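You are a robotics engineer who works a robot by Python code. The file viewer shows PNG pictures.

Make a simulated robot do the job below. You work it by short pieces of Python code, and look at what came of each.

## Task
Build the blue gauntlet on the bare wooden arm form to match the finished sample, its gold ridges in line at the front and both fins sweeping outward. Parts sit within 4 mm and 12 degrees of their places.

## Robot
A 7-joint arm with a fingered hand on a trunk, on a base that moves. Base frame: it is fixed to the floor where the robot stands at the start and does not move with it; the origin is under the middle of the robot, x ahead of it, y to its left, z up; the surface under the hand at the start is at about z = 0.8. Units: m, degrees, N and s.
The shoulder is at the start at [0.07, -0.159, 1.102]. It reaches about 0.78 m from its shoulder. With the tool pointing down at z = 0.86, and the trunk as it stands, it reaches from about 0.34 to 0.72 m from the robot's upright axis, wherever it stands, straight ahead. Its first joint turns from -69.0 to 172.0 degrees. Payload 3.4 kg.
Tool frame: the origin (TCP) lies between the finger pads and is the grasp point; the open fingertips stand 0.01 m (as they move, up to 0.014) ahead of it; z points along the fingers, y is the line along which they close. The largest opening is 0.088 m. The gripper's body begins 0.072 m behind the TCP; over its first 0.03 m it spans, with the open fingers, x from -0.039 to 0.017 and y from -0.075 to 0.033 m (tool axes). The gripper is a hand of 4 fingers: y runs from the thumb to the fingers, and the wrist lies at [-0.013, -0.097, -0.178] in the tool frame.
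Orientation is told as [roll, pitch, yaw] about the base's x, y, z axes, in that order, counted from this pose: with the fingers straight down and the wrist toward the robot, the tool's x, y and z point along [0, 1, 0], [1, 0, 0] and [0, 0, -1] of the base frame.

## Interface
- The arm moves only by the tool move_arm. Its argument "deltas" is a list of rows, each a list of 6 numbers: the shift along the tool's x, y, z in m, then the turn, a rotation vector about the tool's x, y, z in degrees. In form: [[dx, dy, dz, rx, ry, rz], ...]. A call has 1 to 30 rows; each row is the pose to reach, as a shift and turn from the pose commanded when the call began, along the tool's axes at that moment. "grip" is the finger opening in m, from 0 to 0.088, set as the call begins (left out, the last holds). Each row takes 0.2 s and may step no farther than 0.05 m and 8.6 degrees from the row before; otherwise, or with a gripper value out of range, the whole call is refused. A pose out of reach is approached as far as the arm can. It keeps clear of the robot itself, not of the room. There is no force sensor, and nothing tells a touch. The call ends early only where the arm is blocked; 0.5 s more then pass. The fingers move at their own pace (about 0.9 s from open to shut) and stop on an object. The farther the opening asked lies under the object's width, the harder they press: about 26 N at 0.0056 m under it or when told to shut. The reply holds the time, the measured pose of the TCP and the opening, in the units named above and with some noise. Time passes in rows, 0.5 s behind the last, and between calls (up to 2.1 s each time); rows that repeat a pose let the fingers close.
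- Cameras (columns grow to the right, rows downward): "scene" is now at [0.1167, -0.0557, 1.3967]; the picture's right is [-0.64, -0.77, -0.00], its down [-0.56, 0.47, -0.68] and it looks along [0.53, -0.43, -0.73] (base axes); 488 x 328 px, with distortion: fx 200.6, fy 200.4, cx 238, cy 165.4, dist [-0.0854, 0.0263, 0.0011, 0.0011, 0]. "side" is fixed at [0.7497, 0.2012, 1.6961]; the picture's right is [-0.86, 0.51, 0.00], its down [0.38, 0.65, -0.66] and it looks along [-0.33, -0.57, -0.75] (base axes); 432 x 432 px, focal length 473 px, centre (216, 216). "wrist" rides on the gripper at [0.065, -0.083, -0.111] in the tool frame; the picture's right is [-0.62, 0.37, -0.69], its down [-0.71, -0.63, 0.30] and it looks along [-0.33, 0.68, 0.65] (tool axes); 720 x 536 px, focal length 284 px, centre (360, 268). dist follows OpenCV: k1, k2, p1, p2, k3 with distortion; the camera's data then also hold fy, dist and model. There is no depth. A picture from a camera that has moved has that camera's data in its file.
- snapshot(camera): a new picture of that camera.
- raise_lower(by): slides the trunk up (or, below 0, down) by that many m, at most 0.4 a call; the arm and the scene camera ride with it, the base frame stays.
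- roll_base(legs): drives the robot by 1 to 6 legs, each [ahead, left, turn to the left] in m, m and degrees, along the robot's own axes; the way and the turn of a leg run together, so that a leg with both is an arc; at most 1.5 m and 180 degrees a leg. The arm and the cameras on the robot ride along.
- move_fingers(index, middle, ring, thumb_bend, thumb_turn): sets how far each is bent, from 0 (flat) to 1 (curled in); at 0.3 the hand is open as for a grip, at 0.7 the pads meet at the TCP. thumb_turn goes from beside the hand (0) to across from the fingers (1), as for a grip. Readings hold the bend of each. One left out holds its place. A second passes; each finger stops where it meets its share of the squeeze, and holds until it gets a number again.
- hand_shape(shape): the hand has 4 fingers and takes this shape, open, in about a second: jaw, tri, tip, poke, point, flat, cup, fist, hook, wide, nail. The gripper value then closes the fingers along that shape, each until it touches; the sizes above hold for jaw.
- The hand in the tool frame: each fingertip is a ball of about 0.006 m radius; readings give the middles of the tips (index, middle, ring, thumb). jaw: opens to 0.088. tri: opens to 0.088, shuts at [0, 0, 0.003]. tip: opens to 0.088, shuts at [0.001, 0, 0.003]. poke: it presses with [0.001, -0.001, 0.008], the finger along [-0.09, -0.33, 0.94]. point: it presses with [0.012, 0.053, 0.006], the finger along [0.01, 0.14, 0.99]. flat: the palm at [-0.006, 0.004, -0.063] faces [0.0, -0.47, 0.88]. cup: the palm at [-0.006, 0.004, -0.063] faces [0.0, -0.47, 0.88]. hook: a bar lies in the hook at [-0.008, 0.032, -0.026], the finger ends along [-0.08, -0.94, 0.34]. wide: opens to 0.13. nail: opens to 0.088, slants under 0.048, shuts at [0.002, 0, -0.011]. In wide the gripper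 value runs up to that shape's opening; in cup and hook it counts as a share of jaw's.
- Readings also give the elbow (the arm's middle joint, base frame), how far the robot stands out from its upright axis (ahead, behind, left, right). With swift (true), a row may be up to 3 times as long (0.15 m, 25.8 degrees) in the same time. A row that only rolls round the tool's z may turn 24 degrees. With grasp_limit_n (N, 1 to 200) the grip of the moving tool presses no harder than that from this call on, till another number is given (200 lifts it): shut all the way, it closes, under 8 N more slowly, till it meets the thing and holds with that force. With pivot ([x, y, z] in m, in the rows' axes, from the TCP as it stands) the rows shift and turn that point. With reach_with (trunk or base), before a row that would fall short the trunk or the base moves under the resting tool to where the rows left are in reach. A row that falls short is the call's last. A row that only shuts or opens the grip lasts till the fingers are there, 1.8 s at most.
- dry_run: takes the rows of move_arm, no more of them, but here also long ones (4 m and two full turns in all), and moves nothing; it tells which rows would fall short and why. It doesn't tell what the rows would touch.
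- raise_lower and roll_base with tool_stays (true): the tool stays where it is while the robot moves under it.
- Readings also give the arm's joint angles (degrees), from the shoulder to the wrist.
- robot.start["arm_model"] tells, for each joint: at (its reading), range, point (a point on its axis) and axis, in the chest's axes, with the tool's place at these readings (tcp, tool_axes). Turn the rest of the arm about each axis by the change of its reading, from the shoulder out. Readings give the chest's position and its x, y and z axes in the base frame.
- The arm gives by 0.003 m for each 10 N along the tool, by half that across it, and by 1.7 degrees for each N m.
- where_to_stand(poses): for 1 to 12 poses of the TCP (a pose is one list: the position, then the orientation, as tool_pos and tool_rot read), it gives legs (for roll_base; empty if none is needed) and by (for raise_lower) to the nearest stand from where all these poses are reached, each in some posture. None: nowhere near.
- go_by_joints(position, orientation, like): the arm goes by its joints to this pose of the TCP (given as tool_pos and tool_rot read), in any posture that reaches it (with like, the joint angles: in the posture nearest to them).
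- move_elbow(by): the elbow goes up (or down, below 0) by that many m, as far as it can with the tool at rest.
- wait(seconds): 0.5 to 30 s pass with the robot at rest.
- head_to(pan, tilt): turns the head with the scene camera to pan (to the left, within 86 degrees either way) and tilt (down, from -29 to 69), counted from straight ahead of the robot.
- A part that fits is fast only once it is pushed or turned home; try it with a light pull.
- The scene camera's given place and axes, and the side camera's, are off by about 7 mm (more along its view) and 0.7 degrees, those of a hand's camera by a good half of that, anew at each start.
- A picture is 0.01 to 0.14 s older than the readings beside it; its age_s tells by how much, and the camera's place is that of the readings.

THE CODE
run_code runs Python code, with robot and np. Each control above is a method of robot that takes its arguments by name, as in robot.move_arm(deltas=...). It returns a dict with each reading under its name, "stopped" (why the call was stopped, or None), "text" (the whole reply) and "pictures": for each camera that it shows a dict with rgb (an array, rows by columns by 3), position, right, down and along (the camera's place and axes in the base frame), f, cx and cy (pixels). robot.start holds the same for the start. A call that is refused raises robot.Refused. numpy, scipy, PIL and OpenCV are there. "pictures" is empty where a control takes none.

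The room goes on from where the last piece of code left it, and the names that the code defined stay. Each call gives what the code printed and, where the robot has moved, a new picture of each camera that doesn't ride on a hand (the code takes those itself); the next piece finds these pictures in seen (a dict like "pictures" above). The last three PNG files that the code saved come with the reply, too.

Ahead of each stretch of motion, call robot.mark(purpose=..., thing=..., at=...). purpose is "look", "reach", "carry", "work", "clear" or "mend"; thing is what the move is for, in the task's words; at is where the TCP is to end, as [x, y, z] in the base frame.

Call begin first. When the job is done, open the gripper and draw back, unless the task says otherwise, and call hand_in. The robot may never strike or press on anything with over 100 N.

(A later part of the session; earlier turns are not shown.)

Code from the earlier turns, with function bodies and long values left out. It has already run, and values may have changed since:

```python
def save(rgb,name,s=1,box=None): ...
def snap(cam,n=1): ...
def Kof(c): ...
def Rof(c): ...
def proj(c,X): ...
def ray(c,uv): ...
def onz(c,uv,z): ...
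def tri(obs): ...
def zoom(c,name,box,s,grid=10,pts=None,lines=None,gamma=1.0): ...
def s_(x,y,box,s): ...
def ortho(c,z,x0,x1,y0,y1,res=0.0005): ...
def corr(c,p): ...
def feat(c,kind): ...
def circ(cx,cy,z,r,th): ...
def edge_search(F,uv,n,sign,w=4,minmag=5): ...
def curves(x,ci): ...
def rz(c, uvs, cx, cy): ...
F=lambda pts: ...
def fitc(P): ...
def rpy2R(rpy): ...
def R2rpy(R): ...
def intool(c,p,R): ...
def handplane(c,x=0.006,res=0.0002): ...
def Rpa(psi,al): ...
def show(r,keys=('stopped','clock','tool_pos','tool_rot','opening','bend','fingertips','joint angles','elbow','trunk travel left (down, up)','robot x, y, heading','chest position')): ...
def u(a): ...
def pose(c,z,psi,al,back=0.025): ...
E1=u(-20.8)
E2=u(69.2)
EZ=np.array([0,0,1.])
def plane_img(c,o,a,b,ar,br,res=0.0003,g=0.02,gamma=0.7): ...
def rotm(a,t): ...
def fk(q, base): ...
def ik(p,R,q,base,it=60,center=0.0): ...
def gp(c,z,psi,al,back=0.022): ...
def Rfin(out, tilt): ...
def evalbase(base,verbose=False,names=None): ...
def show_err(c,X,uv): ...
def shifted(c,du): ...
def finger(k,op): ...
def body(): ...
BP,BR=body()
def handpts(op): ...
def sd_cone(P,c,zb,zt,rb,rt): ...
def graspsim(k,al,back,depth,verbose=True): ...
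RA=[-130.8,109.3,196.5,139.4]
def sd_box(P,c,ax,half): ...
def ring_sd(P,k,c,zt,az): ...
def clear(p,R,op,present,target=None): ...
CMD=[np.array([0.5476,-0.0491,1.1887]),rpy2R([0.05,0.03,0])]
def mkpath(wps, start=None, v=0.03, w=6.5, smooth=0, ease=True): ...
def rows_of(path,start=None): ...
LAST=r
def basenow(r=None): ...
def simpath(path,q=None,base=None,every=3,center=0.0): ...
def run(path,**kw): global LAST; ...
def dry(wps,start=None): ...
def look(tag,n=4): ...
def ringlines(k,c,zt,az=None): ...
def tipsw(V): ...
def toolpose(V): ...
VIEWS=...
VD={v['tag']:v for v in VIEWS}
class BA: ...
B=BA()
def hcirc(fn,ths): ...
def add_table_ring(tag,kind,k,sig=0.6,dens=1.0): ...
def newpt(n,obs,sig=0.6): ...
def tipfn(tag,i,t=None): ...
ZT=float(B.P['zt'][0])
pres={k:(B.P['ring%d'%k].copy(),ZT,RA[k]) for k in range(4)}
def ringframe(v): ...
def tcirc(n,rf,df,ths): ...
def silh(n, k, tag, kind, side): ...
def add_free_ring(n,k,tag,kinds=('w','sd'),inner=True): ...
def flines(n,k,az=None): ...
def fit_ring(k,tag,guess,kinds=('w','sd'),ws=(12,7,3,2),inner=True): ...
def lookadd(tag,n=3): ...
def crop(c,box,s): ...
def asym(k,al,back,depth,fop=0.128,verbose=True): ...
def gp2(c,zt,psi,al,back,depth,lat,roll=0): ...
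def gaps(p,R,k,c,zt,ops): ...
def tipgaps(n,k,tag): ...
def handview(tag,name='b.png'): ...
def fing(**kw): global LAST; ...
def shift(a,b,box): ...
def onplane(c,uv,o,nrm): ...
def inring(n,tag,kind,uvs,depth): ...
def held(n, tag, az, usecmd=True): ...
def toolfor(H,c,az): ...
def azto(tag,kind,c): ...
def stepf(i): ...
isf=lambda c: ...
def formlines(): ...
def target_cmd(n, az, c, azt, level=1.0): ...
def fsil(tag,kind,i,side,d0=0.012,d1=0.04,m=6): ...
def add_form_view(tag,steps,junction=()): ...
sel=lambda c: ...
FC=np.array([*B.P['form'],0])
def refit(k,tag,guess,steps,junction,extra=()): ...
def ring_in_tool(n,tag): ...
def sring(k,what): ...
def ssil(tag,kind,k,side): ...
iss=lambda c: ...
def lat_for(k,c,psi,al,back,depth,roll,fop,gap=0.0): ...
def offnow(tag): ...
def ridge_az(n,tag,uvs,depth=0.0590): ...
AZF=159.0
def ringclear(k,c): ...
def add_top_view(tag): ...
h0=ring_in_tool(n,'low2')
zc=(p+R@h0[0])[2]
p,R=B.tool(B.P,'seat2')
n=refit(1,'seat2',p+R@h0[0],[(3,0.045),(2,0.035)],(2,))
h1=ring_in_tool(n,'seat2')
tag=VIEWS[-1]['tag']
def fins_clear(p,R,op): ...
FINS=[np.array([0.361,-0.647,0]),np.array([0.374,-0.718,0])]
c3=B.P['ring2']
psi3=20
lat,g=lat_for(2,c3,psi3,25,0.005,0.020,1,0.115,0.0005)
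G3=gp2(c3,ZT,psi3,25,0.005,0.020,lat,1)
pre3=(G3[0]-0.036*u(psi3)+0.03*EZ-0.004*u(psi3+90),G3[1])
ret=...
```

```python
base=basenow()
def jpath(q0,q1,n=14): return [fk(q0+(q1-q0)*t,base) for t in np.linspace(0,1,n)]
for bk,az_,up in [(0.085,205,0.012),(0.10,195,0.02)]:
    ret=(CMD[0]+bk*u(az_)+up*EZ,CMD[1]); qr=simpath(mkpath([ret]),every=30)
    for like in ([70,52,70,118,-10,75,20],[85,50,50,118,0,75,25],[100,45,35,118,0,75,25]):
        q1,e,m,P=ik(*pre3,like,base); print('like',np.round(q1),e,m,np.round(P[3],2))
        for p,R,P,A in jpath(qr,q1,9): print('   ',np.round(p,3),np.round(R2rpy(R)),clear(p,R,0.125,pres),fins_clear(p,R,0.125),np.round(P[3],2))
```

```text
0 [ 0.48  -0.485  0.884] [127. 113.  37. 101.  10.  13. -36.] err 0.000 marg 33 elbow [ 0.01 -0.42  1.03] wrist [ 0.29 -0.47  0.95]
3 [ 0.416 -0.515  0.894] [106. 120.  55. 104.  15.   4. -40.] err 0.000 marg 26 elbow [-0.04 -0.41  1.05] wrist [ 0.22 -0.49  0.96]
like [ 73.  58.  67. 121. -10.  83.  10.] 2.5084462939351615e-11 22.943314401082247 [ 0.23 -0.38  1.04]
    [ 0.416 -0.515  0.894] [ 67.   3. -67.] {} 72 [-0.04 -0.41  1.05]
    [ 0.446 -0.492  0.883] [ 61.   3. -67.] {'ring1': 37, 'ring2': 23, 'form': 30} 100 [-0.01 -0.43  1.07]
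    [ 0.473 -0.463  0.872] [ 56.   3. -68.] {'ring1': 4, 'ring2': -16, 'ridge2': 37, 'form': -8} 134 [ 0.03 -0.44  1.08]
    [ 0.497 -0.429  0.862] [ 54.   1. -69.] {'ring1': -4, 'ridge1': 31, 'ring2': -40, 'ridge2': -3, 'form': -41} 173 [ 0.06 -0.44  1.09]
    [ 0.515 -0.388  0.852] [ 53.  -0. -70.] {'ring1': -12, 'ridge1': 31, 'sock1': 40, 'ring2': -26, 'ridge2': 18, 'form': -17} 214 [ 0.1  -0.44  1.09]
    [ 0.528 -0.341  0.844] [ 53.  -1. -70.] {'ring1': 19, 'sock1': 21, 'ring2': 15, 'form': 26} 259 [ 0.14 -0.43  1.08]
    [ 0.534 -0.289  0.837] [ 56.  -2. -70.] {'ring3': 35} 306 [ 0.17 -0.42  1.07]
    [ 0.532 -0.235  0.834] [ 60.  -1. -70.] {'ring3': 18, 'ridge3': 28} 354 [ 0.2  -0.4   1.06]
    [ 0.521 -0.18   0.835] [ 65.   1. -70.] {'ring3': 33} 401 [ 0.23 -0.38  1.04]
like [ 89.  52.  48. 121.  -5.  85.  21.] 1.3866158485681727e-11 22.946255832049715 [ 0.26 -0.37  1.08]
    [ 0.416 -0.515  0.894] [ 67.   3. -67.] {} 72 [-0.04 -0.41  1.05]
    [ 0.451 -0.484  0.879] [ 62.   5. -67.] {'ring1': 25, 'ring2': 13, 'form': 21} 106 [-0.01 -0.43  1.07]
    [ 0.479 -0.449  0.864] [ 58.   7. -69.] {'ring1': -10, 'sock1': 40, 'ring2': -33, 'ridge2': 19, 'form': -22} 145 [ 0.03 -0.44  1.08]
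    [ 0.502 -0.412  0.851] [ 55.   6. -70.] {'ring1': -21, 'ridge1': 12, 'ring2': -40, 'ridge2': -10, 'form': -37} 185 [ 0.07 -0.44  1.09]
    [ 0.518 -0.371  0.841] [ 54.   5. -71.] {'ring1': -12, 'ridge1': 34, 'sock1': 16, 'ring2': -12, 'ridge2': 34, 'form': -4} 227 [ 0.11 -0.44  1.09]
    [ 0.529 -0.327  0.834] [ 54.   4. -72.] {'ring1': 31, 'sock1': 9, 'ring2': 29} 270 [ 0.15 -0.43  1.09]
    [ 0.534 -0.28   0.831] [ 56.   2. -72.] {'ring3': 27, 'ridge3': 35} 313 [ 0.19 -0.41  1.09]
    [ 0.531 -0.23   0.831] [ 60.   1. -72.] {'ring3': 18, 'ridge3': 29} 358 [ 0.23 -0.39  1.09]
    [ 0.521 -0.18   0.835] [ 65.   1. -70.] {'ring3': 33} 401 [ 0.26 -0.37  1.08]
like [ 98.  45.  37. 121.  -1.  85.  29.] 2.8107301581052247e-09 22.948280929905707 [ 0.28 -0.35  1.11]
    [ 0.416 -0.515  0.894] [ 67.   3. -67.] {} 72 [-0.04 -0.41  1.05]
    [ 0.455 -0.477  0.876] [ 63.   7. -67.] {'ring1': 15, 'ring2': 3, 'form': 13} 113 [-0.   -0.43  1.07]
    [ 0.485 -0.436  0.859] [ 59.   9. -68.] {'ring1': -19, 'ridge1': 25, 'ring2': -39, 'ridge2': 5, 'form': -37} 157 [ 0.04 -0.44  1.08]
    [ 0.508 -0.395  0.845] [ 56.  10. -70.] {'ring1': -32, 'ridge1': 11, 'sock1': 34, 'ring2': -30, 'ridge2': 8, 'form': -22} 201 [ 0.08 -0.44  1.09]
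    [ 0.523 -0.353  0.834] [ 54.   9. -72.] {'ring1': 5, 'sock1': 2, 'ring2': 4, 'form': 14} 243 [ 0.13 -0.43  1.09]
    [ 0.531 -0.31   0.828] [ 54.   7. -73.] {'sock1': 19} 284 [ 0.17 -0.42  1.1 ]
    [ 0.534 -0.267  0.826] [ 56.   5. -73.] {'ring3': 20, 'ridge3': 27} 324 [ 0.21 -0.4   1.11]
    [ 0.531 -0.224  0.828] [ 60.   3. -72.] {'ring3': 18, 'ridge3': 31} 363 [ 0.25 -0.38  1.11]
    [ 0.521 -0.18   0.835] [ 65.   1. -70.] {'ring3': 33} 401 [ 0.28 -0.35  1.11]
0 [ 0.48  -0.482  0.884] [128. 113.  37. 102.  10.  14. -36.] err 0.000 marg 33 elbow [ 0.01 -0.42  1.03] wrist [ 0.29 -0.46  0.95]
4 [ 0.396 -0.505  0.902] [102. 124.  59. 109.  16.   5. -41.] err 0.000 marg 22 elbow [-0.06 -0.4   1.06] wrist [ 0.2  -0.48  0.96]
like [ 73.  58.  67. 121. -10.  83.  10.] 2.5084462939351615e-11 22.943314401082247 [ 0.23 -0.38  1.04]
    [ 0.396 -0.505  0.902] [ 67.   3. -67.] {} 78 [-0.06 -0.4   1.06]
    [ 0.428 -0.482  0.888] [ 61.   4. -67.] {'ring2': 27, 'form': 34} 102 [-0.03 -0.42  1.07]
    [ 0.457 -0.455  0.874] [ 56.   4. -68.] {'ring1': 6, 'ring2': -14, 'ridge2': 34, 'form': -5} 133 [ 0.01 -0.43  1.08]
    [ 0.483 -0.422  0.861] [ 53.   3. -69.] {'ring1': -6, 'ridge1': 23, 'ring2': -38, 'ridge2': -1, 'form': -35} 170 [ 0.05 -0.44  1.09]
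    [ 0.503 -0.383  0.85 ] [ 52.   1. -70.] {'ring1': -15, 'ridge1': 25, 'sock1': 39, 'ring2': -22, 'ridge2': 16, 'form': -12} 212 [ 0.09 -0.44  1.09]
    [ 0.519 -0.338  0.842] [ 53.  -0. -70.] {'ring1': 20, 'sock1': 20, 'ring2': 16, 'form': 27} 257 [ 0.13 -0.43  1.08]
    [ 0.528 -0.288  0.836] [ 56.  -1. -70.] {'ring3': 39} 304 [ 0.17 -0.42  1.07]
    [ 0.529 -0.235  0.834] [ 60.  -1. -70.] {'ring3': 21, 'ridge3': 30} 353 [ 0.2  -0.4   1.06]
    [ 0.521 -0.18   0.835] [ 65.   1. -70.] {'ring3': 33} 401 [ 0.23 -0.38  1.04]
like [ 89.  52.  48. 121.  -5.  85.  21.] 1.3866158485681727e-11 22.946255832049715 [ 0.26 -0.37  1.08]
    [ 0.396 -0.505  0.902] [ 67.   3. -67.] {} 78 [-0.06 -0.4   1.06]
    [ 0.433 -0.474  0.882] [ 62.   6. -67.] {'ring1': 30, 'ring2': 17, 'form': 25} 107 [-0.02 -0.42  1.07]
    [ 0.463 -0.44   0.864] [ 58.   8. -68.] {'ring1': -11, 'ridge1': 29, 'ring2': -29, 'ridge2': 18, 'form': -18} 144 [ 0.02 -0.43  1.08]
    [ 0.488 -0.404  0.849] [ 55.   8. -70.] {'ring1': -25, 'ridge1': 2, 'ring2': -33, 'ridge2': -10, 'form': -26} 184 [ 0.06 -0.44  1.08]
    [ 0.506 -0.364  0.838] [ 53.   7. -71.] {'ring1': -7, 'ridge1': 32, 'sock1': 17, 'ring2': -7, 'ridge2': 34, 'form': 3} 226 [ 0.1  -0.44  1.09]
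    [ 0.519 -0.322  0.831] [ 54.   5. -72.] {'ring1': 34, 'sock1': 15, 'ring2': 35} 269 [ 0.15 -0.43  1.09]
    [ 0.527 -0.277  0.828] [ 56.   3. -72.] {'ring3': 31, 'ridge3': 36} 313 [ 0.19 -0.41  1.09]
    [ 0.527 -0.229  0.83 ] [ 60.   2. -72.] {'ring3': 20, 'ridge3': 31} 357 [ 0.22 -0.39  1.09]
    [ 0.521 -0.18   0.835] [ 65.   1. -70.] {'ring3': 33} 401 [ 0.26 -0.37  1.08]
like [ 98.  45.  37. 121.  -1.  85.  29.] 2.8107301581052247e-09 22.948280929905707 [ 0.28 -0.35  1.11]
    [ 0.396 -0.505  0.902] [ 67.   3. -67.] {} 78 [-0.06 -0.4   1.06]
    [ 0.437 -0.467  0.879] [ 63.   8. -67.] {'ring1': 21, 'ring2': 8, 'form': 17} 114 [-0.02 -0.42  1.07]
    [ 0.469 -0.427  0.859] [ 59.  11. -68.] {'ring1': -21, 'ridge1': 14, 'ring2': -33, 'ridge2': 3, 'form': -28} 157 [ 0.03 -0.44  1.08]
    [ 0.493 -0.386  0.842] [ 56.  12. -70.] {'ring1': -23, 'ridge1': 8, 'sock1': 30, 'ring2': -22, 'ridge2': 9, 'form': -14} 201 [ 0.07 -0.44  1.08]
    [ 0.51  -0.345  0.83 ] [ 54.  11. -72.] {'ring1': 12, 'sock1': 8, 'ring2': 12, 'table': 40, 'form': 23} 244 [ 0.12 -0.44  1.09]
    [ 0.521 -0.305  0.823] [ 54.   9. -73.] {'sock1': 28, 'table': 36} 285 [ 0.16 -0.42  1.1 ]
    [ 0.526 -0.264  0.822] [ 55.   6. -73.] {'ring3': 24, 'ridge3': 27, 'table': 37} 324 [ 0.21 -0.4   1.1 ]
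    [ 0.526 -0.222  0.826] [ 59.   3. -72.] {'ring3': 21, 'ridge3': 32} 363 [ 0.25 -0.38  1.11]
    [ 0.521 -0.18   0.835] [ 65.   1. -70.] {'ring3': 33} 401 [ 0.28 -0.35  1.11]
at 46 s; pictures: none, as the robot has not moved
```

```python
def simq(path,q=None,base=None,sub=2):
    q=np.array(LAST['joint angles']) if q is None else np.array(q); base=base or basenow(); mm=99; me=0; mv=0
    for p,R in path:
        q2,e,m,P=ik(p,R,q,base,it=12); mv=max(mv,np.abs(q2-q).max()); q=q2; mm=min(mm,m); me=max(me,e)
    return q,round(mm),round(me,4),round(mv)
for bk in (0.06,0.085):
  for up in (0.03,0.05,0.075):
    for ps in (25,10):
        ret=(CMD[0]+bk*u(207)+up*0.7*EZ,CMD[1]); w=(np.array([0.425,-0.40,CMD[0][2]+up]),Rpa(ps,25))
        path=mkpath([ret,w,pre3,G3],smooth=1.2,v=0.028)
        cl=min(min(clear(p,R,0.125,{k:pres[k] for k in(0,1,3)}).values(),default=99) for p,R in path[3:-3])
        q,mm,me,mv=simq(path); print(bk,up,ps,'clear',cl,'n',len(path),np.round(q),mm,me,mv)
```

```text
0.06 0.03 25 clear 11 n 18 [170. 147. -25. 113. -33.  59. -42.] 0 0.1207 12
0.06 0.03 10 clear 21 n 18 [170. 147. -25. 113. -33.  59. -42.] 0 0.1207 11
0.06 0.05 25 clear 15 n 19 [170. 147. -25. 113. -33.  59. -42.] 0 0.1207 15
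0.06 0.05 10 clear 28 n 19 [170. 147. -25. 113. -33.  59. -42.] 0 0.1207 17
0.06 0.075 25 clear 19 n 20 [ 93.  37.  38. 110.   2.  82.  33.] 9 0.0 22
0.06 0.075 10 clear 29 n 20 [ 93.  37.  38. 110.   2.  82.  33.] 6 0.0 18
0.085 0.03 25 clear 15 n 20 [170. 147. -25. 113. -33.  59. -42.] 0 0.1207 11
0.085 0.03 10 clear 29 n 20 [170. 147. -25. 113. -33.  59. -42.] 0 0.1207 10
0.085 0.05 25 clear 20 n 20 [170. 147. -25. 113. -33.  59. -42.] 0 0.1207 16
0.085 0.05 10 clear 34 n 20 [170. 147. -25. 113. -33.  59. -42.] 0 0.1207 17
0.085 0.075 25 clear 25 n 21 [ 93.  37.  38. 110.   2.  82.  33.] 9 0.0 20
0.085 0.075 10 clear 38 n 21 [ 93.  37.  38. 110.   2.  82.  33.] 6 0.0 17
at 46 s; pictures: none, as the robot has not moved
```

```python
p0=CMD[0].copy(); Rn=CMD[1]
rel=[(p0-0.0012*EZ,Rn),(p0-0.0012*EZ+0.002*u(-65),Rn),(p0+0.006*u(250),Rn),(p0+0.018*u(228)+0.006*EZ,Rn)]
ret=(p0+0.06*u(210)+0.06*EZ,Rn); w=(np.array([0.43,-0.39,p0[2]+0.105]),Rpa(12,25))
path=mkpath([ret,w,pre3],start=rel[-1],smooth=1.3,v=0.03)
print(len(path),simq(rel+path+[G3]))
for p,R in rel+path: print(np.round(p,3),clear(p,R,0.128,pres),fins_clear(p,R,0.128))
print(dry(rel+path))
```

```text
17 (array([ 88.0379,  41.1273,  44.99  , 109.6579,  -1.1544,  81.6859,  27.1793]), 4, np.float64(0.0), 12)
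[ 0.493 -0.479  0.881] {'ring1': 11, 'ring2': -1, 'ridge2': 21, 'form': 7} 132
[ 0.493 -0.481  0.881] {'ring1': 12, 'ring2': 1, 'ridge2': 20, 'form': 8} 131
[ 0.491 -0.485  0.882] {'ring1': 15, 'ring2': 5, 'ridge2': 20, 'form': 12} 127
[ 0.481 -0.492  0.888] {'ring1': 26, 'ring2': 14, 'ridge2': 26, 'form': 21} 118
[ 0.472 -0.496  0.899] {'ring1': 39, 'ring2': 21, 'ridge2': 37, 'form': 29} 115
[ 0.456 -0.501  0.922] {'ring2': 37} 114
[ 0.445 -0.494  0.94 ] {} 122
[ 0.438 -0.477  0.954] {'form': 37} 140
[ 0.435 -0.45   0.964] {'form': 28} 166
[ 0.433 -0.422  0.974] {'form': 28} 192
[ 0.434 -0.396  0.977] {'form': 34} 215
[ 0.439 -0.372  0.972] {} 233
[ 0.448 -0.349  0.957] {} 249
[ 0.458 -0.326  0.941] {} 266
[ 0.467 -0.304  0.925] {} 284
[ 0.477 -0.281  0.909] {} 303
[ 0.487 -0.259  0.892] {} 323
[ 0.497 -0.236  0.876] {} 344
[ 0.506 -0.214  0.86 ] {} 366
[ 0.516 -0.191  0.843] {} 389
[ 0.521 -0.18   0.835] {'ring3': 35} 400
every row is in reach
fingertips at the last pose, as now bent (base frame): [[0.537, -0.245, 0.844], [0.533, -0.248, 0.831], [0.524, -0.25, 0.819], [0.513, -0.144, 0.834]]
at 46 s; pictures: scene, side
```

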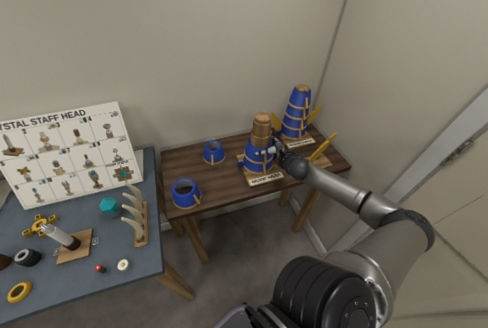

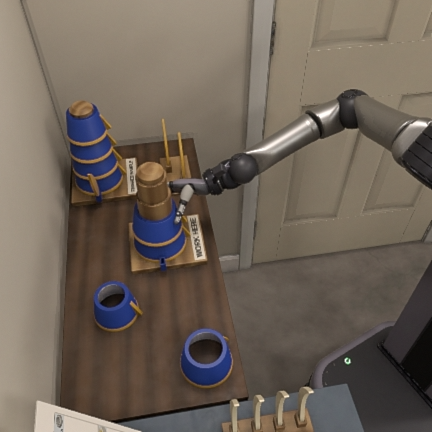

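```python
robot.mark(purpose='clear',thing='second blue ring',at=[float(a) for a in path[1][0]])
r=run(rel+path[:2],grip=0.13)
V=lookadd('ret2')
robot.mark(purpose='reach',thing='third blue ring',at=[float(a) for a in G3[0]])
r=run(path[2:],grip=0.115); show(r,('shape','opening','fingertips'))
V=lookadd('pre3')
n=fit_ring(1,'ret2',[FC[0],FC[1],0.9],ws=(6,3,2))
zoom(B.cam(B.P,'ret2','w'),'b.png',(150,130,520,536),3,grid=50,lines=flines(n,1,AZF),gamma=0.7)
n=fit_ring(2,'pre3',[*c3,ZT],ws=(8,4,2)); print(c3)
zoom(B.cam(B.P,'pre3','w'),'a.png',(150,130,560,536),3,grid=50,lines=flines(n,2,RA[2]),gamma=0.7)
```

```text
stopped None t 48.1 pos [0.4545, -0.498, 0.9225] err mm [-1.5  2.6  0.9] deg [-0.07  0.12  0.23] open 0.1295 
 q [105.5, 114.2, 58.9, 106.1, 20.0, 11.5, -40.7] elbow [-0.0161, -0.4231, 1.0632] chest [0.0001, -0.0021, 1.102]
stopped None t 51.7 pos [0.5202, -0.1786, 0.8364] err mm [-0.8  1.2  1.1] deg [-0.1  -0.04  0.12] open 0.1151 
 q [91.1, 50.5, 45.5, 121.6, -4.2, 85.4, 22.2] elbow [0.266, -0.3624, 1.085] chest [0.0003, -0.0015, 1.1013]
shape wide
opening 0.1151
fingertips [[0.0049, 0.0634, -0.0058], [-0.0083, 0.0629, -0.005], [-0.0233, 0.0645, -0.0089], [-0.0006, -0.0623, -0.0058]]
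R1_ret2 [ 0.5091 -0.492   0.901  -0.6001 -0.6157] sd [0.0002 0.0004 0.0004 0.1581 0.2537] cost (np.float64(25.662607221266025), 132) 
 in tool [0.0013 0.0156 0.0544] axis in tool [ 0.9143 -0.0557 -0.4012] T [ 0.0019 -0.001   0.0002 -0.0303 -0.0289 -0.0224]
R2_pre3 [ 0.5626 -0.174   0.8257 -0.0085  0.3357] sd [0.0002 0.0002 0.0005 0.1419 0.1522] cost (np.float64(25.421254193837314), 203) 
 in tool [0.0077 0.0095 0.04  ] axis in tool [ 0.9088 -0.0119 -0.4171] T [ 0.0011 -0.0005  0.0002 -0.0066 -0.0237 -0.0079]
[ 0.5626 -0.1742]
at 52 s; pictures: scene, side, b.png, a.png
```

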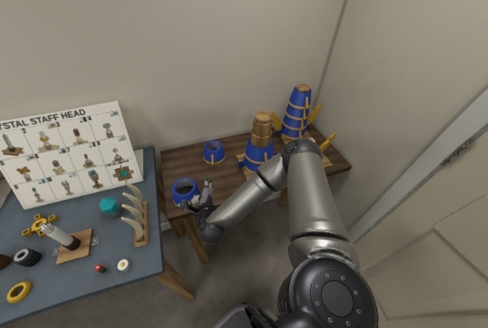

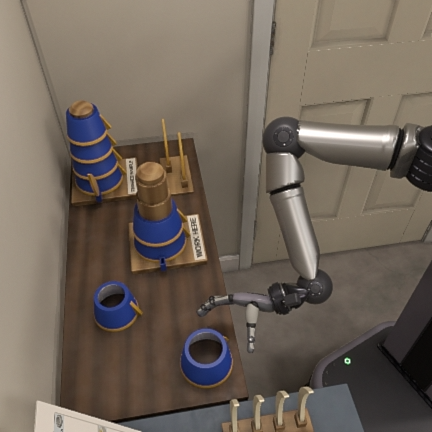

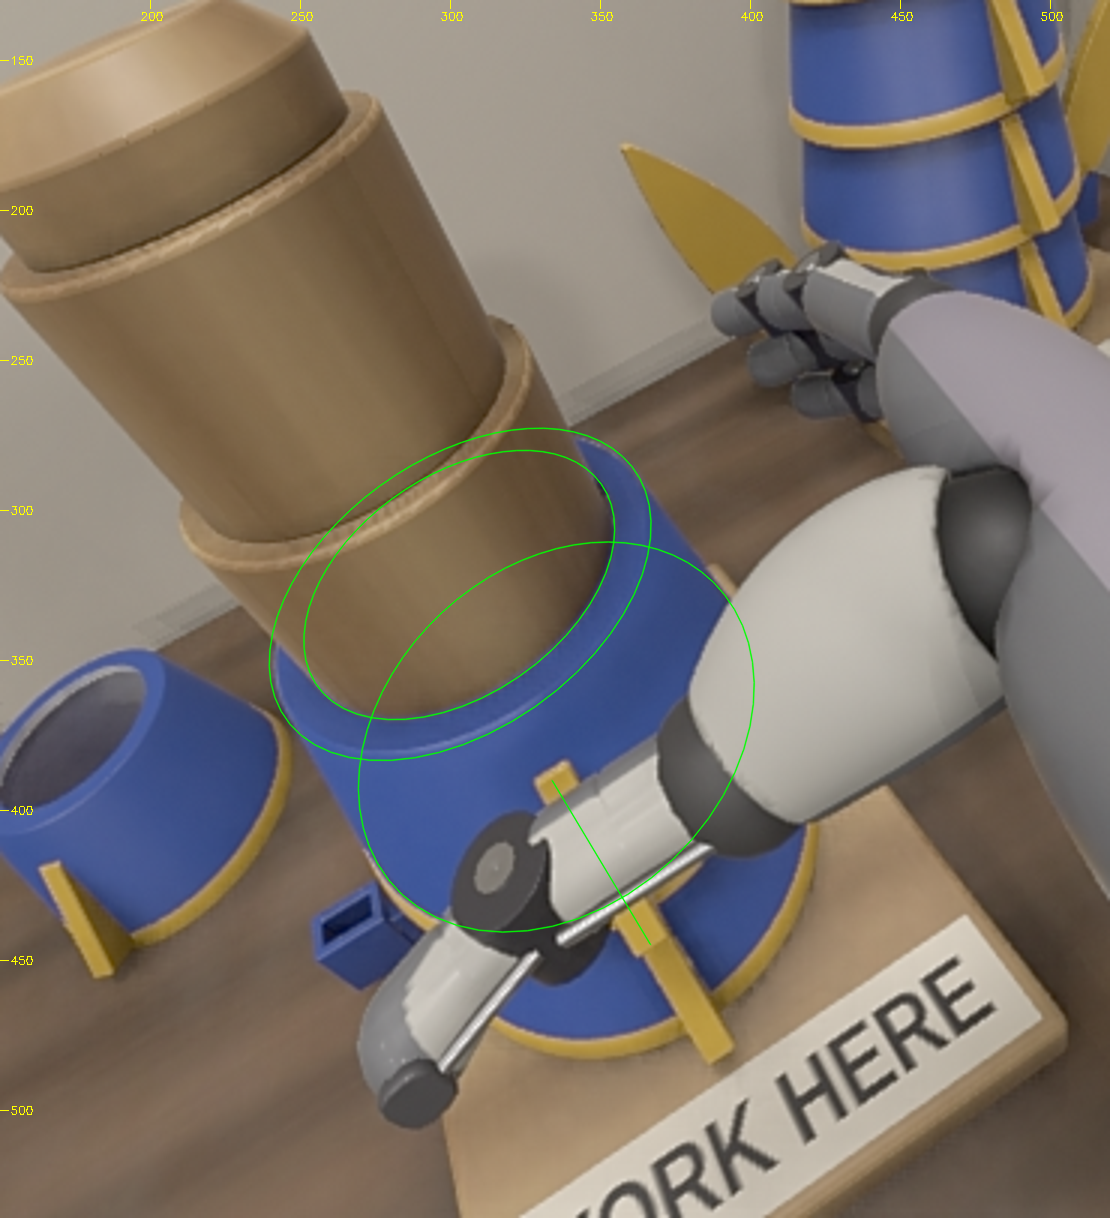

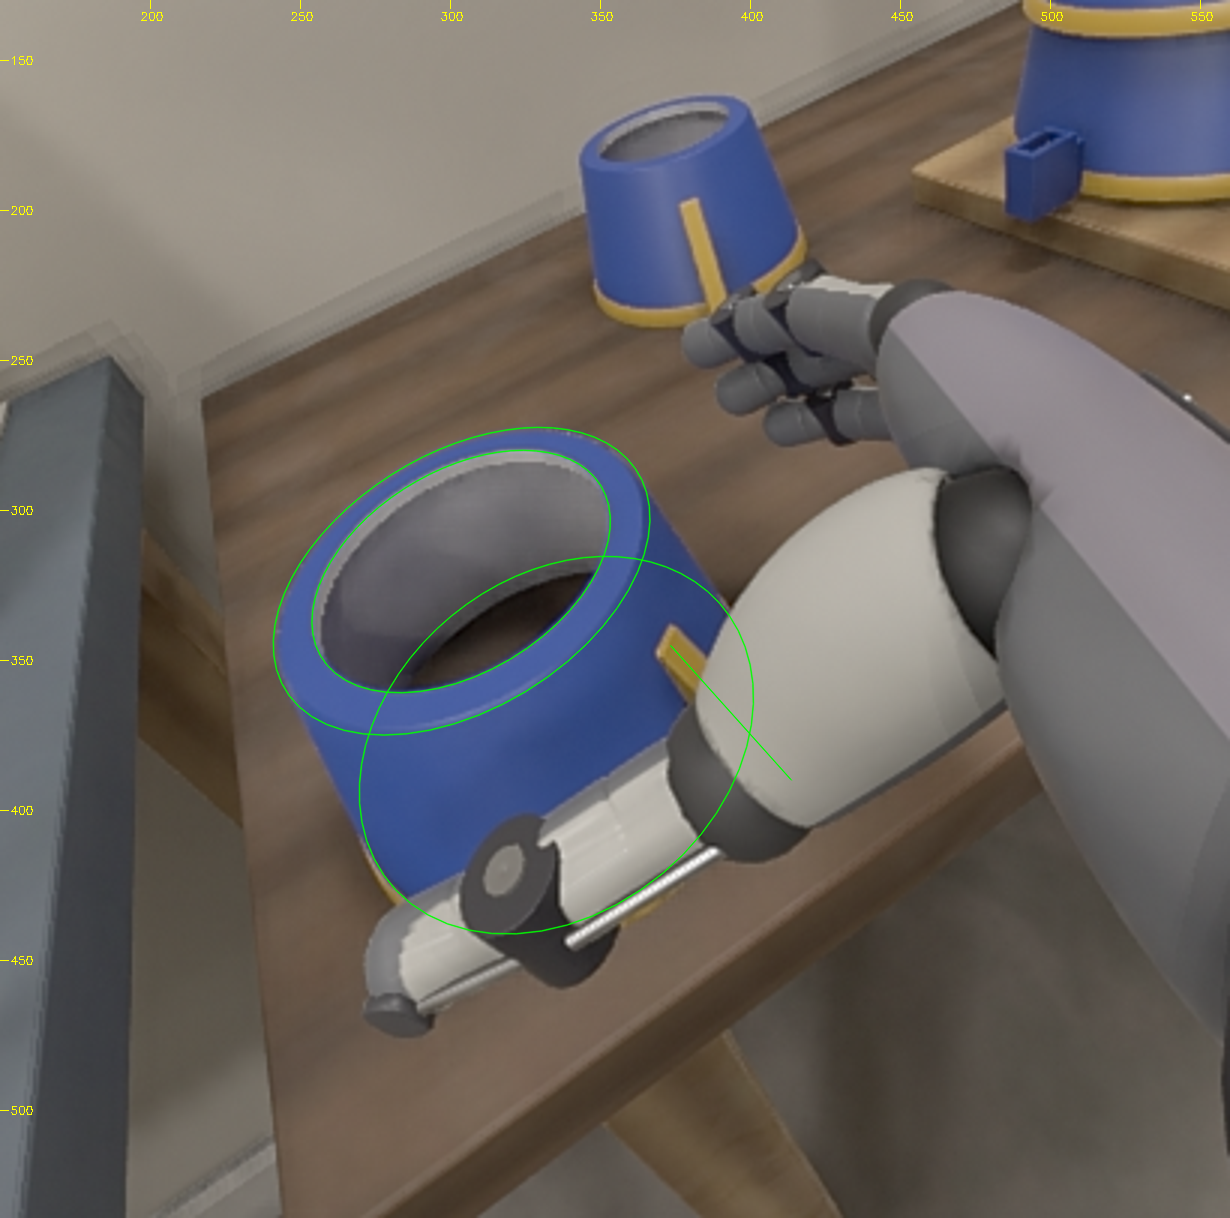

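```python
OFF=offnow('pre3'); print(OFF); c3=B.P['R2_pre3'][:2]
G3=gp2(c3,ZT,psi3,25,0.005,0.020,lat,1)
path=mkpath([(G3[0]-OFF-0.012*u(psi3)+0.008*EZ-0.003*u(psi3+90),G3[1]),(G3[0]-OFF,G3[1])],v=0.013,smooth=0.7)
print([clear(p+OFF,R,0.115,pres).get('ring3') for p,R in path])
r=run(path)
r=fing(thumb_bend=0.75,thumb_turn=0.97)
V=lookadd('grip3')
n=fit_ring(2,'grip3',[*(c3-0.007*u(psi3+90)[:2]),ZT],ws=(14,8,4,2)); tipgaps(n,2,'grip3')
zoom(B.cam(B.P,'grip3','w'),'a.png',(230,200,520,470),4,grid=50,lines=flines(n,2,195),gamma=0.7); handview('grip3')
```

```text
[0.0012 0.0014 0.0004]
[22, 14, 9, 3, 0]
stopped None t 53.9 pos [0.5519, -0.1615, 0.8061] err mm [-0.3  3.3  1.2] deg [-0.   -0.01  0.22] open 0.1151 
 q [86.4, 42.8, 47.5, 110.7, -2.4, 82.3, 24.8] elbow [0.2872, -0.3343, 1.0679] chest [0.0005, -0.0014, 1.1013]
stopped None
clock 55.2
tool_pos [0.5517, -0.1615, 0.8061]
opening 0.0806
bend [0.15, 0.16, 0.15, 0.0, 1.0]
fingertips [[0.0048, 0.0687, -0.0094], [-0.0098, 0.0708, -0.0079], [-0.0227, 0.0682, -0.0113], [0.0045, -0.0256, 0.0046]]
R2_grip3 [ 0.5655 -0.1824  0.8255  0.0007 -0.1528] sd [0.0002 0.0002 0.0004 0.1276 0.1268] cost (np.float64(33.97755526196859), 218) 
 in tool [ 0.0198  0.022  -0.0026] axis in tool [ 0.9043 -0.0152 -0.4265] T [ 0.0005 -0.0017  0.0009 -0.0033 -0.0031 -0.0044]
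  depth 11.4 gap 4.8 az 275
  depth 25.2 gap 5.6 az 270
  depth 35.4 gap 4.9 az 260
  depth 16.2 gap 3.6 az 110
at 55 s; pictures: scene, side, a.png, b.png
```

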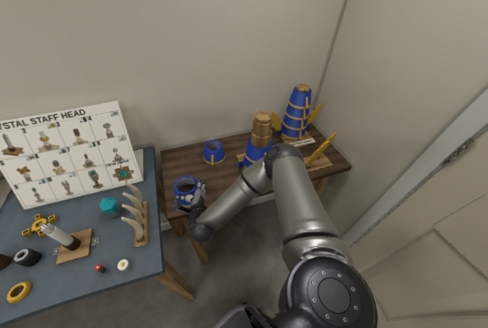

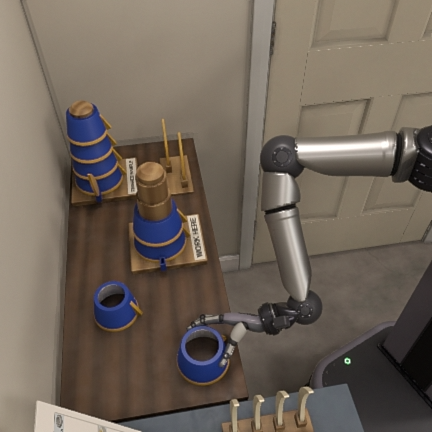

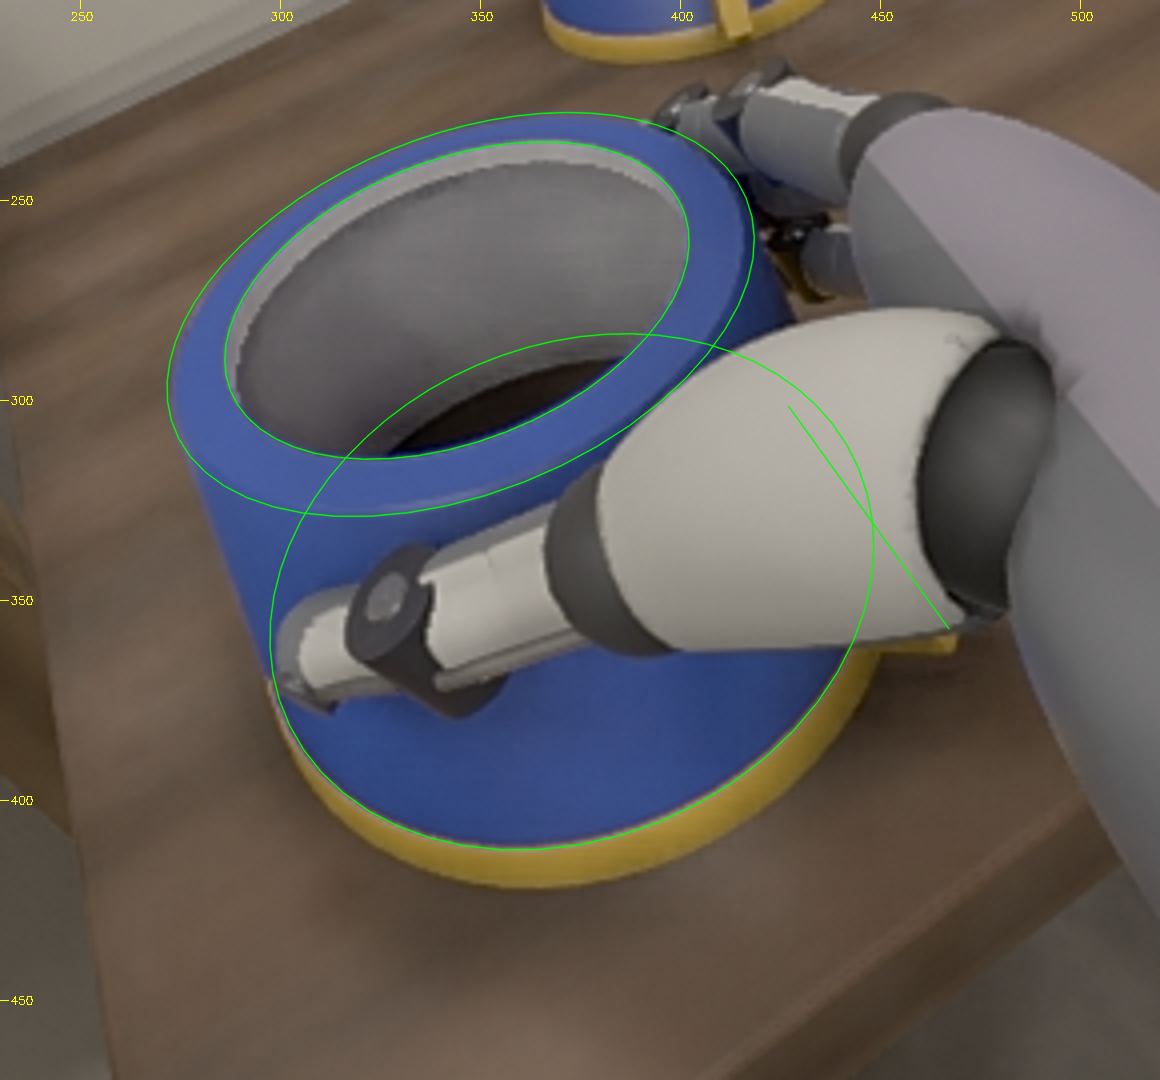

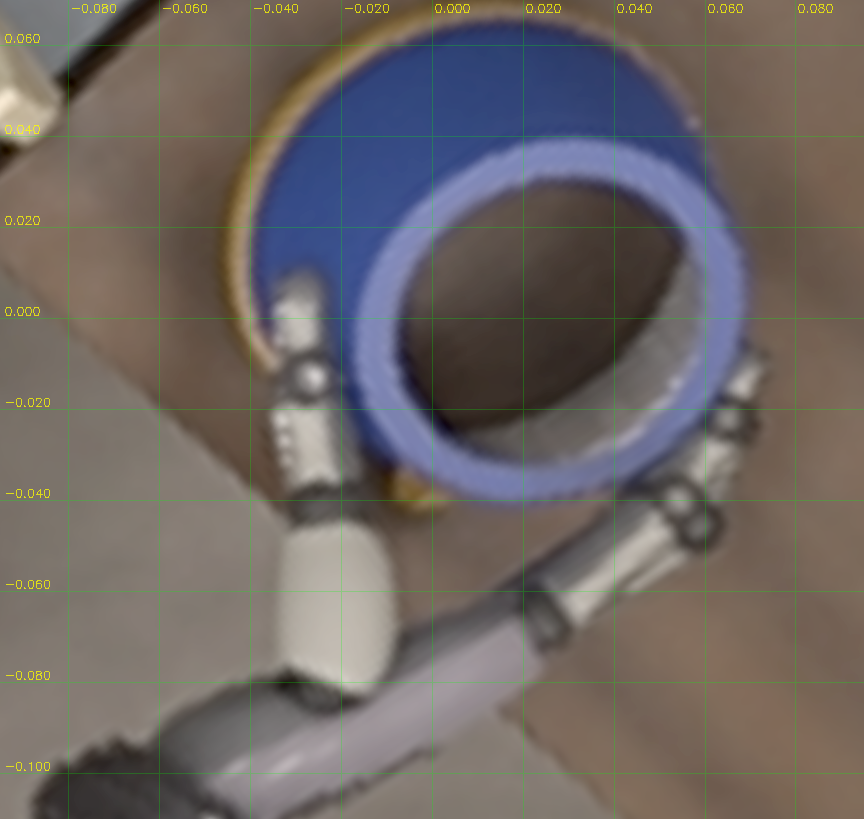

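```python
az=ridge_az(n,'grip3',[s_(955,651,(230,200),4)])%360+3.1; print(az)
H=held(n,'grip3',az); c0=B.P[n][:3]; dirn=(c0-FC)*[1,1,0]; dirn/=np.linalg.norm(dirn)
wps=[toolfor(H,c0+0.05*EZ,az),toolfor(H,FC+0.25*dirn+0.99*EZ,az-8),toolfor(H,FC+0.125*dirn+1.106*EZ,az-22),toolfor(H,FC+1.11*EZ,AZF),toolfor(H,FC+1.02*EZ,AZF)]
path=mkpath(wps,v=0.03,w=5,smooth=1.3); print(len(path)); simpath(path,every=4)
print([ringclear(2,p+R@H[0]) for p,R in path]); print([min(clear(p,R,0.12,{k:pres[k] for k in(0,1,3)}).values(),default=99) for p,R in path])
t=dry(path); print(t)
if t.startswith('every row'):
    robot.mark(purpose='carry',thing='third blue ring',at=[float(a) for a in toolfor(H,FC+0.953*EZ,AZF)[0]])
    r=run(path); show(r,('opening','fingertips'))
    V=lookadd('over3'); p,R=B.tool(B.P,'over3')
    n=fit_ring(2,'over3',p+R@H[0],ws=(10,5,3,2)); tipgaps(n,2,'over3')
    print('off',B.P[n][:2]-FC[:2],'cmd off',offnow('over3'))
    zoom(B.cam(B.P,'over3','w'),'a.png',(230,180,520,470),4,grid=50,lines=flines(n,2,AZF)+formlines()[4:5],gamma=0.7)
    zoom(B.cam(B.P,'over3','sd'),'b.png',(110,140,220,270),8,lines=flines(n,2,AZF),gamma=0.8)
```

```text
ridge az -167.4 r 0.0649 width 0.0000
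195.72935600231708
20
0 [ 0.552 -0.164  0.82 ] [ 88.  44.  48. 112.  -1.  82.  24.] err 0.000 marg 31 elbow [ 0.28 -0.34  1.08] wrist [ 0.36 -0.13  0.89]
4 [ 0.547 -0.203  0.928] [105.  57.  50. 126.  10.  84.  11.] err 0.000 marg 17 elbow [ 0.24 -0.38  1.13] wrist [ 0.36 -0.15  0.99]
8 [ 0.536 -0.276  1.019] [120.  72.  54. 130.  22.  85.  -5.] err 0.000 marg 14 elbow [ 0.17 -0.42  1.14] wrist [ 0.36 -0.2   1.09]
12 [ 0.523 -0.368  1.086] [130.  82.  58. 125.  29.  88. -19.] err 0.000 marg 19 elbow [ 0.13 -0.43  1.13] wrist [ 0.37 -0.26  1.15]
16 [ 0.51  -0.465  1.071] [129.  88.  57. 116.  25.  86. -22.] err 0.000 marg 28 elbow [ 0.11 -0.44  1.11] wrist [ 0.38 -0.33  1.14]
19 [ 0.509 -0.469  1.001] [122.  88.  50. 115.  18.  82. -11.] err 0.000 marg 28 elbow [ 0.11 -0.44  1.1 ] wrist [ 0.38 -0.33  1.07]
[213, 210, 201, 188, 177, 163, 148, 128, 109, 89, 68, 51, 34, 21, 22, 20, 21, 17, 14, 8]
[37, 99, 99, 99, 99, 99, 99, 99, 99, 99, 99, 99, 99, 99, 99, 99, 99, 22, 12, 9]
every row is in reach
fingertips at the last pose, as now bent (base frame): [[0.482, -0.531, 1.01], [0.477, -0.531, 0.996], [0.47, -0.527, 0.985], [0.522, -0.445, 1.004]]
stopped None t 59.8 pos [0.5089, -0.4669, 1.0042] err mm [-0.2  2.6  2.9] deg [-0.08 -0.03  0.18] open 0.0802 
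 q [126.2, 87.5, 47.0, 116.3, 18.0, 82.9, -10.6] elbow [0.1101, -0.4357, 1.1063] chest [-0.0009, -0.002, 1.1011]
opening 0.0802
fingertips [[0.0048, 0.0687, -0.0094], [-0.0083, 0.0701, -0.0085], [-0.0233, 0.0672, -0.0097], [0.0054, -0.0258, 0.0052]]
R2_over3 [ 0.5086 -0.4921  1.024  -0.1072 -2.3574] sd [0.0002 0.0004 0.0004 0.1162 0.1377] cost (np.float64(32.49187086118824), 213) 
 in tool [ 0.021   0.0229 -0.003 ] axis in tool [ 0.8873 -0.0046 -0.4612] T [ 0.0006 -0.0012  0.001  -0.0173 -0.0042  0.0043]
  depth 11.6 gap 4.1 az 237
  depth 23.6 gap 5.0 az 232
  depth 36.4 gap 3.6 az 222
  depth 17.4 gap 4.4 az 73
off [0.0003 0.0005] cmd off [0.0004 0.0014 0.0027]
at 60 s; pictures: scene, side, a.png, b.png
```

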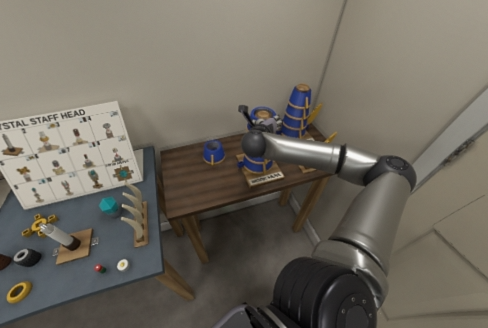

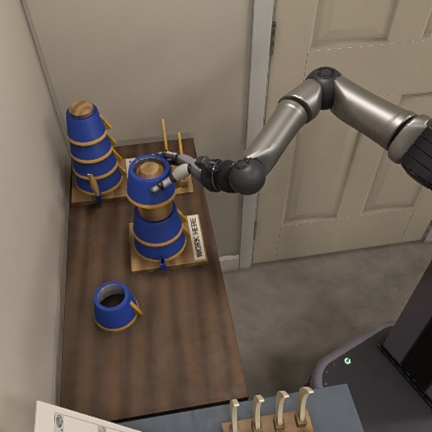

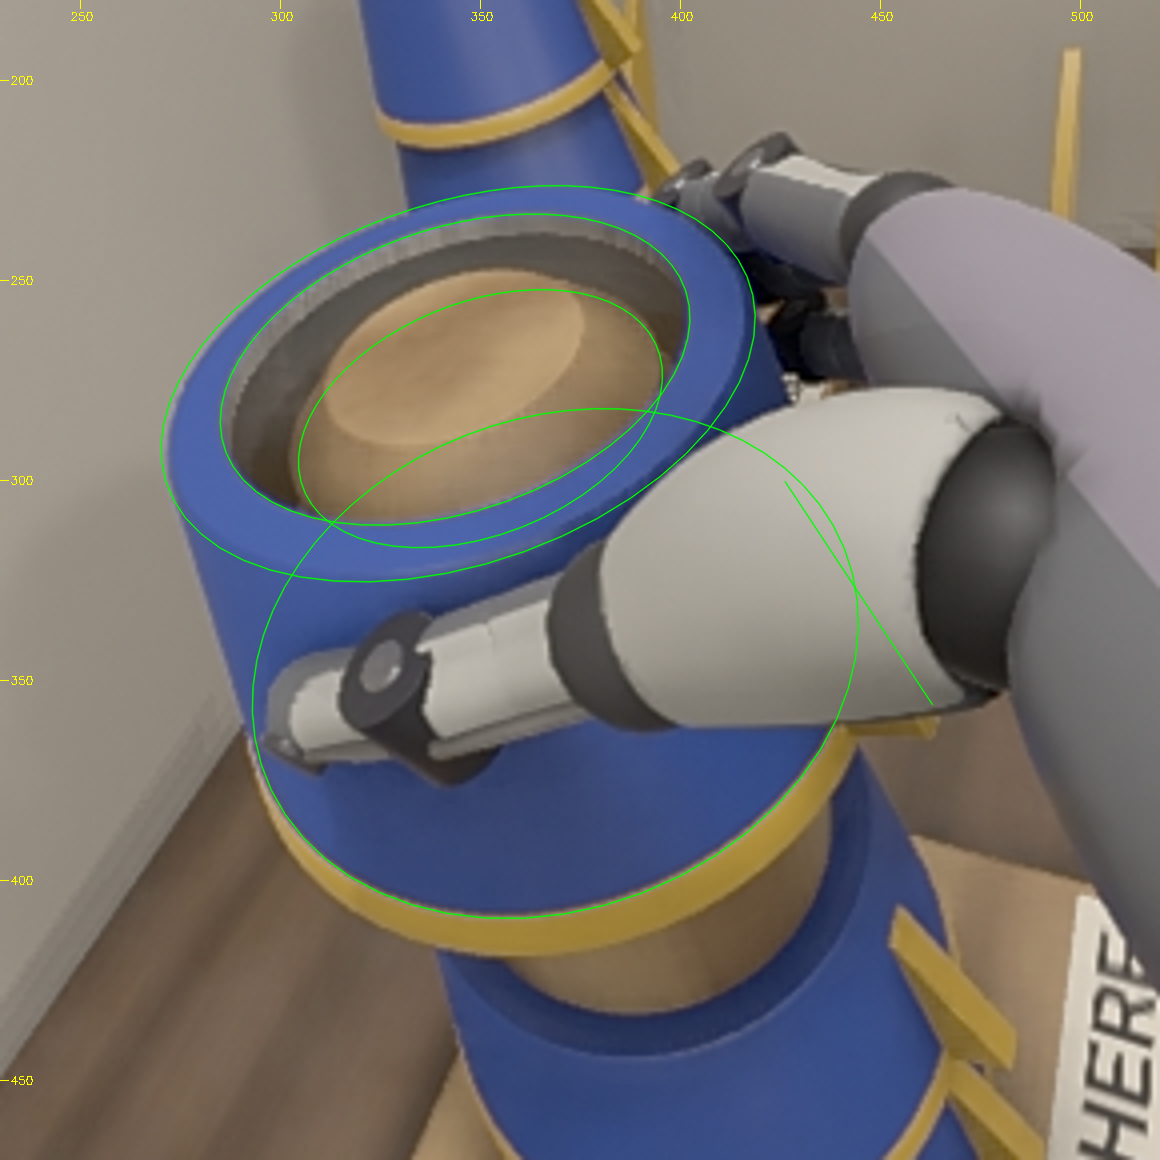

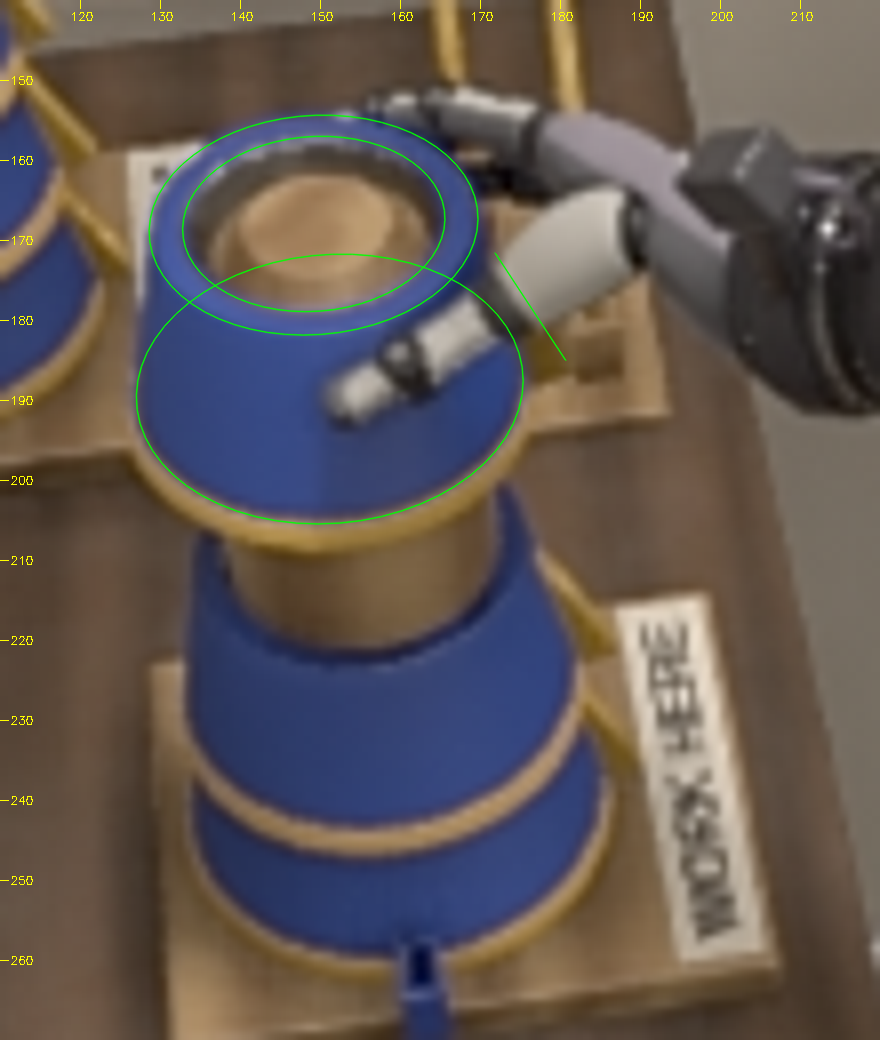

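```python
az=ridge_az(n,'over3',[s_(932,738,(230,180),4)])%360+3.1; print(az)
H=held(n,'over3',az)
pS,RS=toolfor(H,FC+0.9525*EZ,AZF); print(clear(pS,RS,0.125,{k:pres[k] for k in(0,1)}))
P,rad,t=finger('t',0.04); print('thumb-form',(sd_cone(P@RS.T+pS,FC,0.76,1.0,0.033,0.033)[0]-rad).min(),'body-form',(sd_cone(BP@RS.T+pS,FC,0.76,1.0,0.033,0.033)[0]-BR).min())
tg=target_cmd(n,az,FC+1.011*EZ,AZF)
r=run(mkpath([tg],v=0.008,w=1.5))
V=lookadd('low3'); p,R=B.tool(B.P,'low3')
n=fit_ring(2,'low3',p+R@H[0],ws=(5,3,2)); add_top_view('low3')
sel=lambda c:c['tag']=='low3' and (isf(c) or c['name']==n)
for w_ in (5,3,2):
    B.search(w_,lambda c:isf(c) and c['tag']=='low3'); cost=B.solve(['Tlow3',n],sel)
print(cost,B.P[n],'off mm',np.round((B.P[n][:2]-FC[:2])*1000,1)); B.resid(B.P,sel,True)
zoom(B.cam(B.P,'low3','w'),'a.png',(230,180,520,470),4,grid=50,lines=flines(n,2,AZF)+formlines()[3:5],gamma=0.7)
```

```text
ridge az 154.8 r 0.0645 width 0.0000
157.87482543507414
{'ring2': 13, 'form': 4}
thumb-form 0.007071829988904057 body-form 0.020696662079535796
stopped None t 60.6 pos [0.5069, -0.4678, 0.9899] err mm [-0.5  2.1  1.5] deg [ 0.2  -0.1  -0.12] open 0.0802 
 q [125.7, 88.3, 46.4, 116.1, 18.5, 81.5, -12.4] elbow [0.101, -0.4377, 1.1037] chest [-0.001, -0.002, 1.1011]
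R2_low3 [ 0.5075 -0.4931  1.0104  0.3908 -0.1786] sd [0.0002 0.0004 0.0004 0.1244 0.1409] cost (np.float64(39.79363090053464), 197) 
 in tool [ 0.021   0.023  -0.0031] axis in tool [ 0.8862 -0.002  -0.4633] T [ 0.0002 -0.0012  0.0008  0.0066 -0.019   0.0016]
(np.float64(44.42585266430028), 217) [ 0.5072 -0.4936  1.0097  0.3808 -0.2101] off mm [-1.2 -1. ]
low3 w R2_low3 n 45/54 med -0.15 mad 0.16
low3 w R2_low3 n 15/24 med 0.63 mad 0.63
low3 w R2_low3 n 24/30 med 0.06 mad 0.08
low3 w R2_low3 n 4/10 med -0.25 mad 0.25
low3 w R2_low3 n 10/10 med -0.20 mad 0.20
low3 sd R2_low3 n 36/36 med 0.34 mad 0.34
low3 sd R2_low3 n 16/16 med -0.30 mad 0.30
low3 sd R2_low3 n 20/20 med 0.04 mad 0.05
low3 sd R2_low3 n 6/10 med 0.42 mad 0.42
low3 sd R2_low3 n 10/10 med -0.19 mad 0.19
low3 w form_plug n 20/20 med 0.02 mad 0.23
at 61 s; pictures: scene, side, a.png
```

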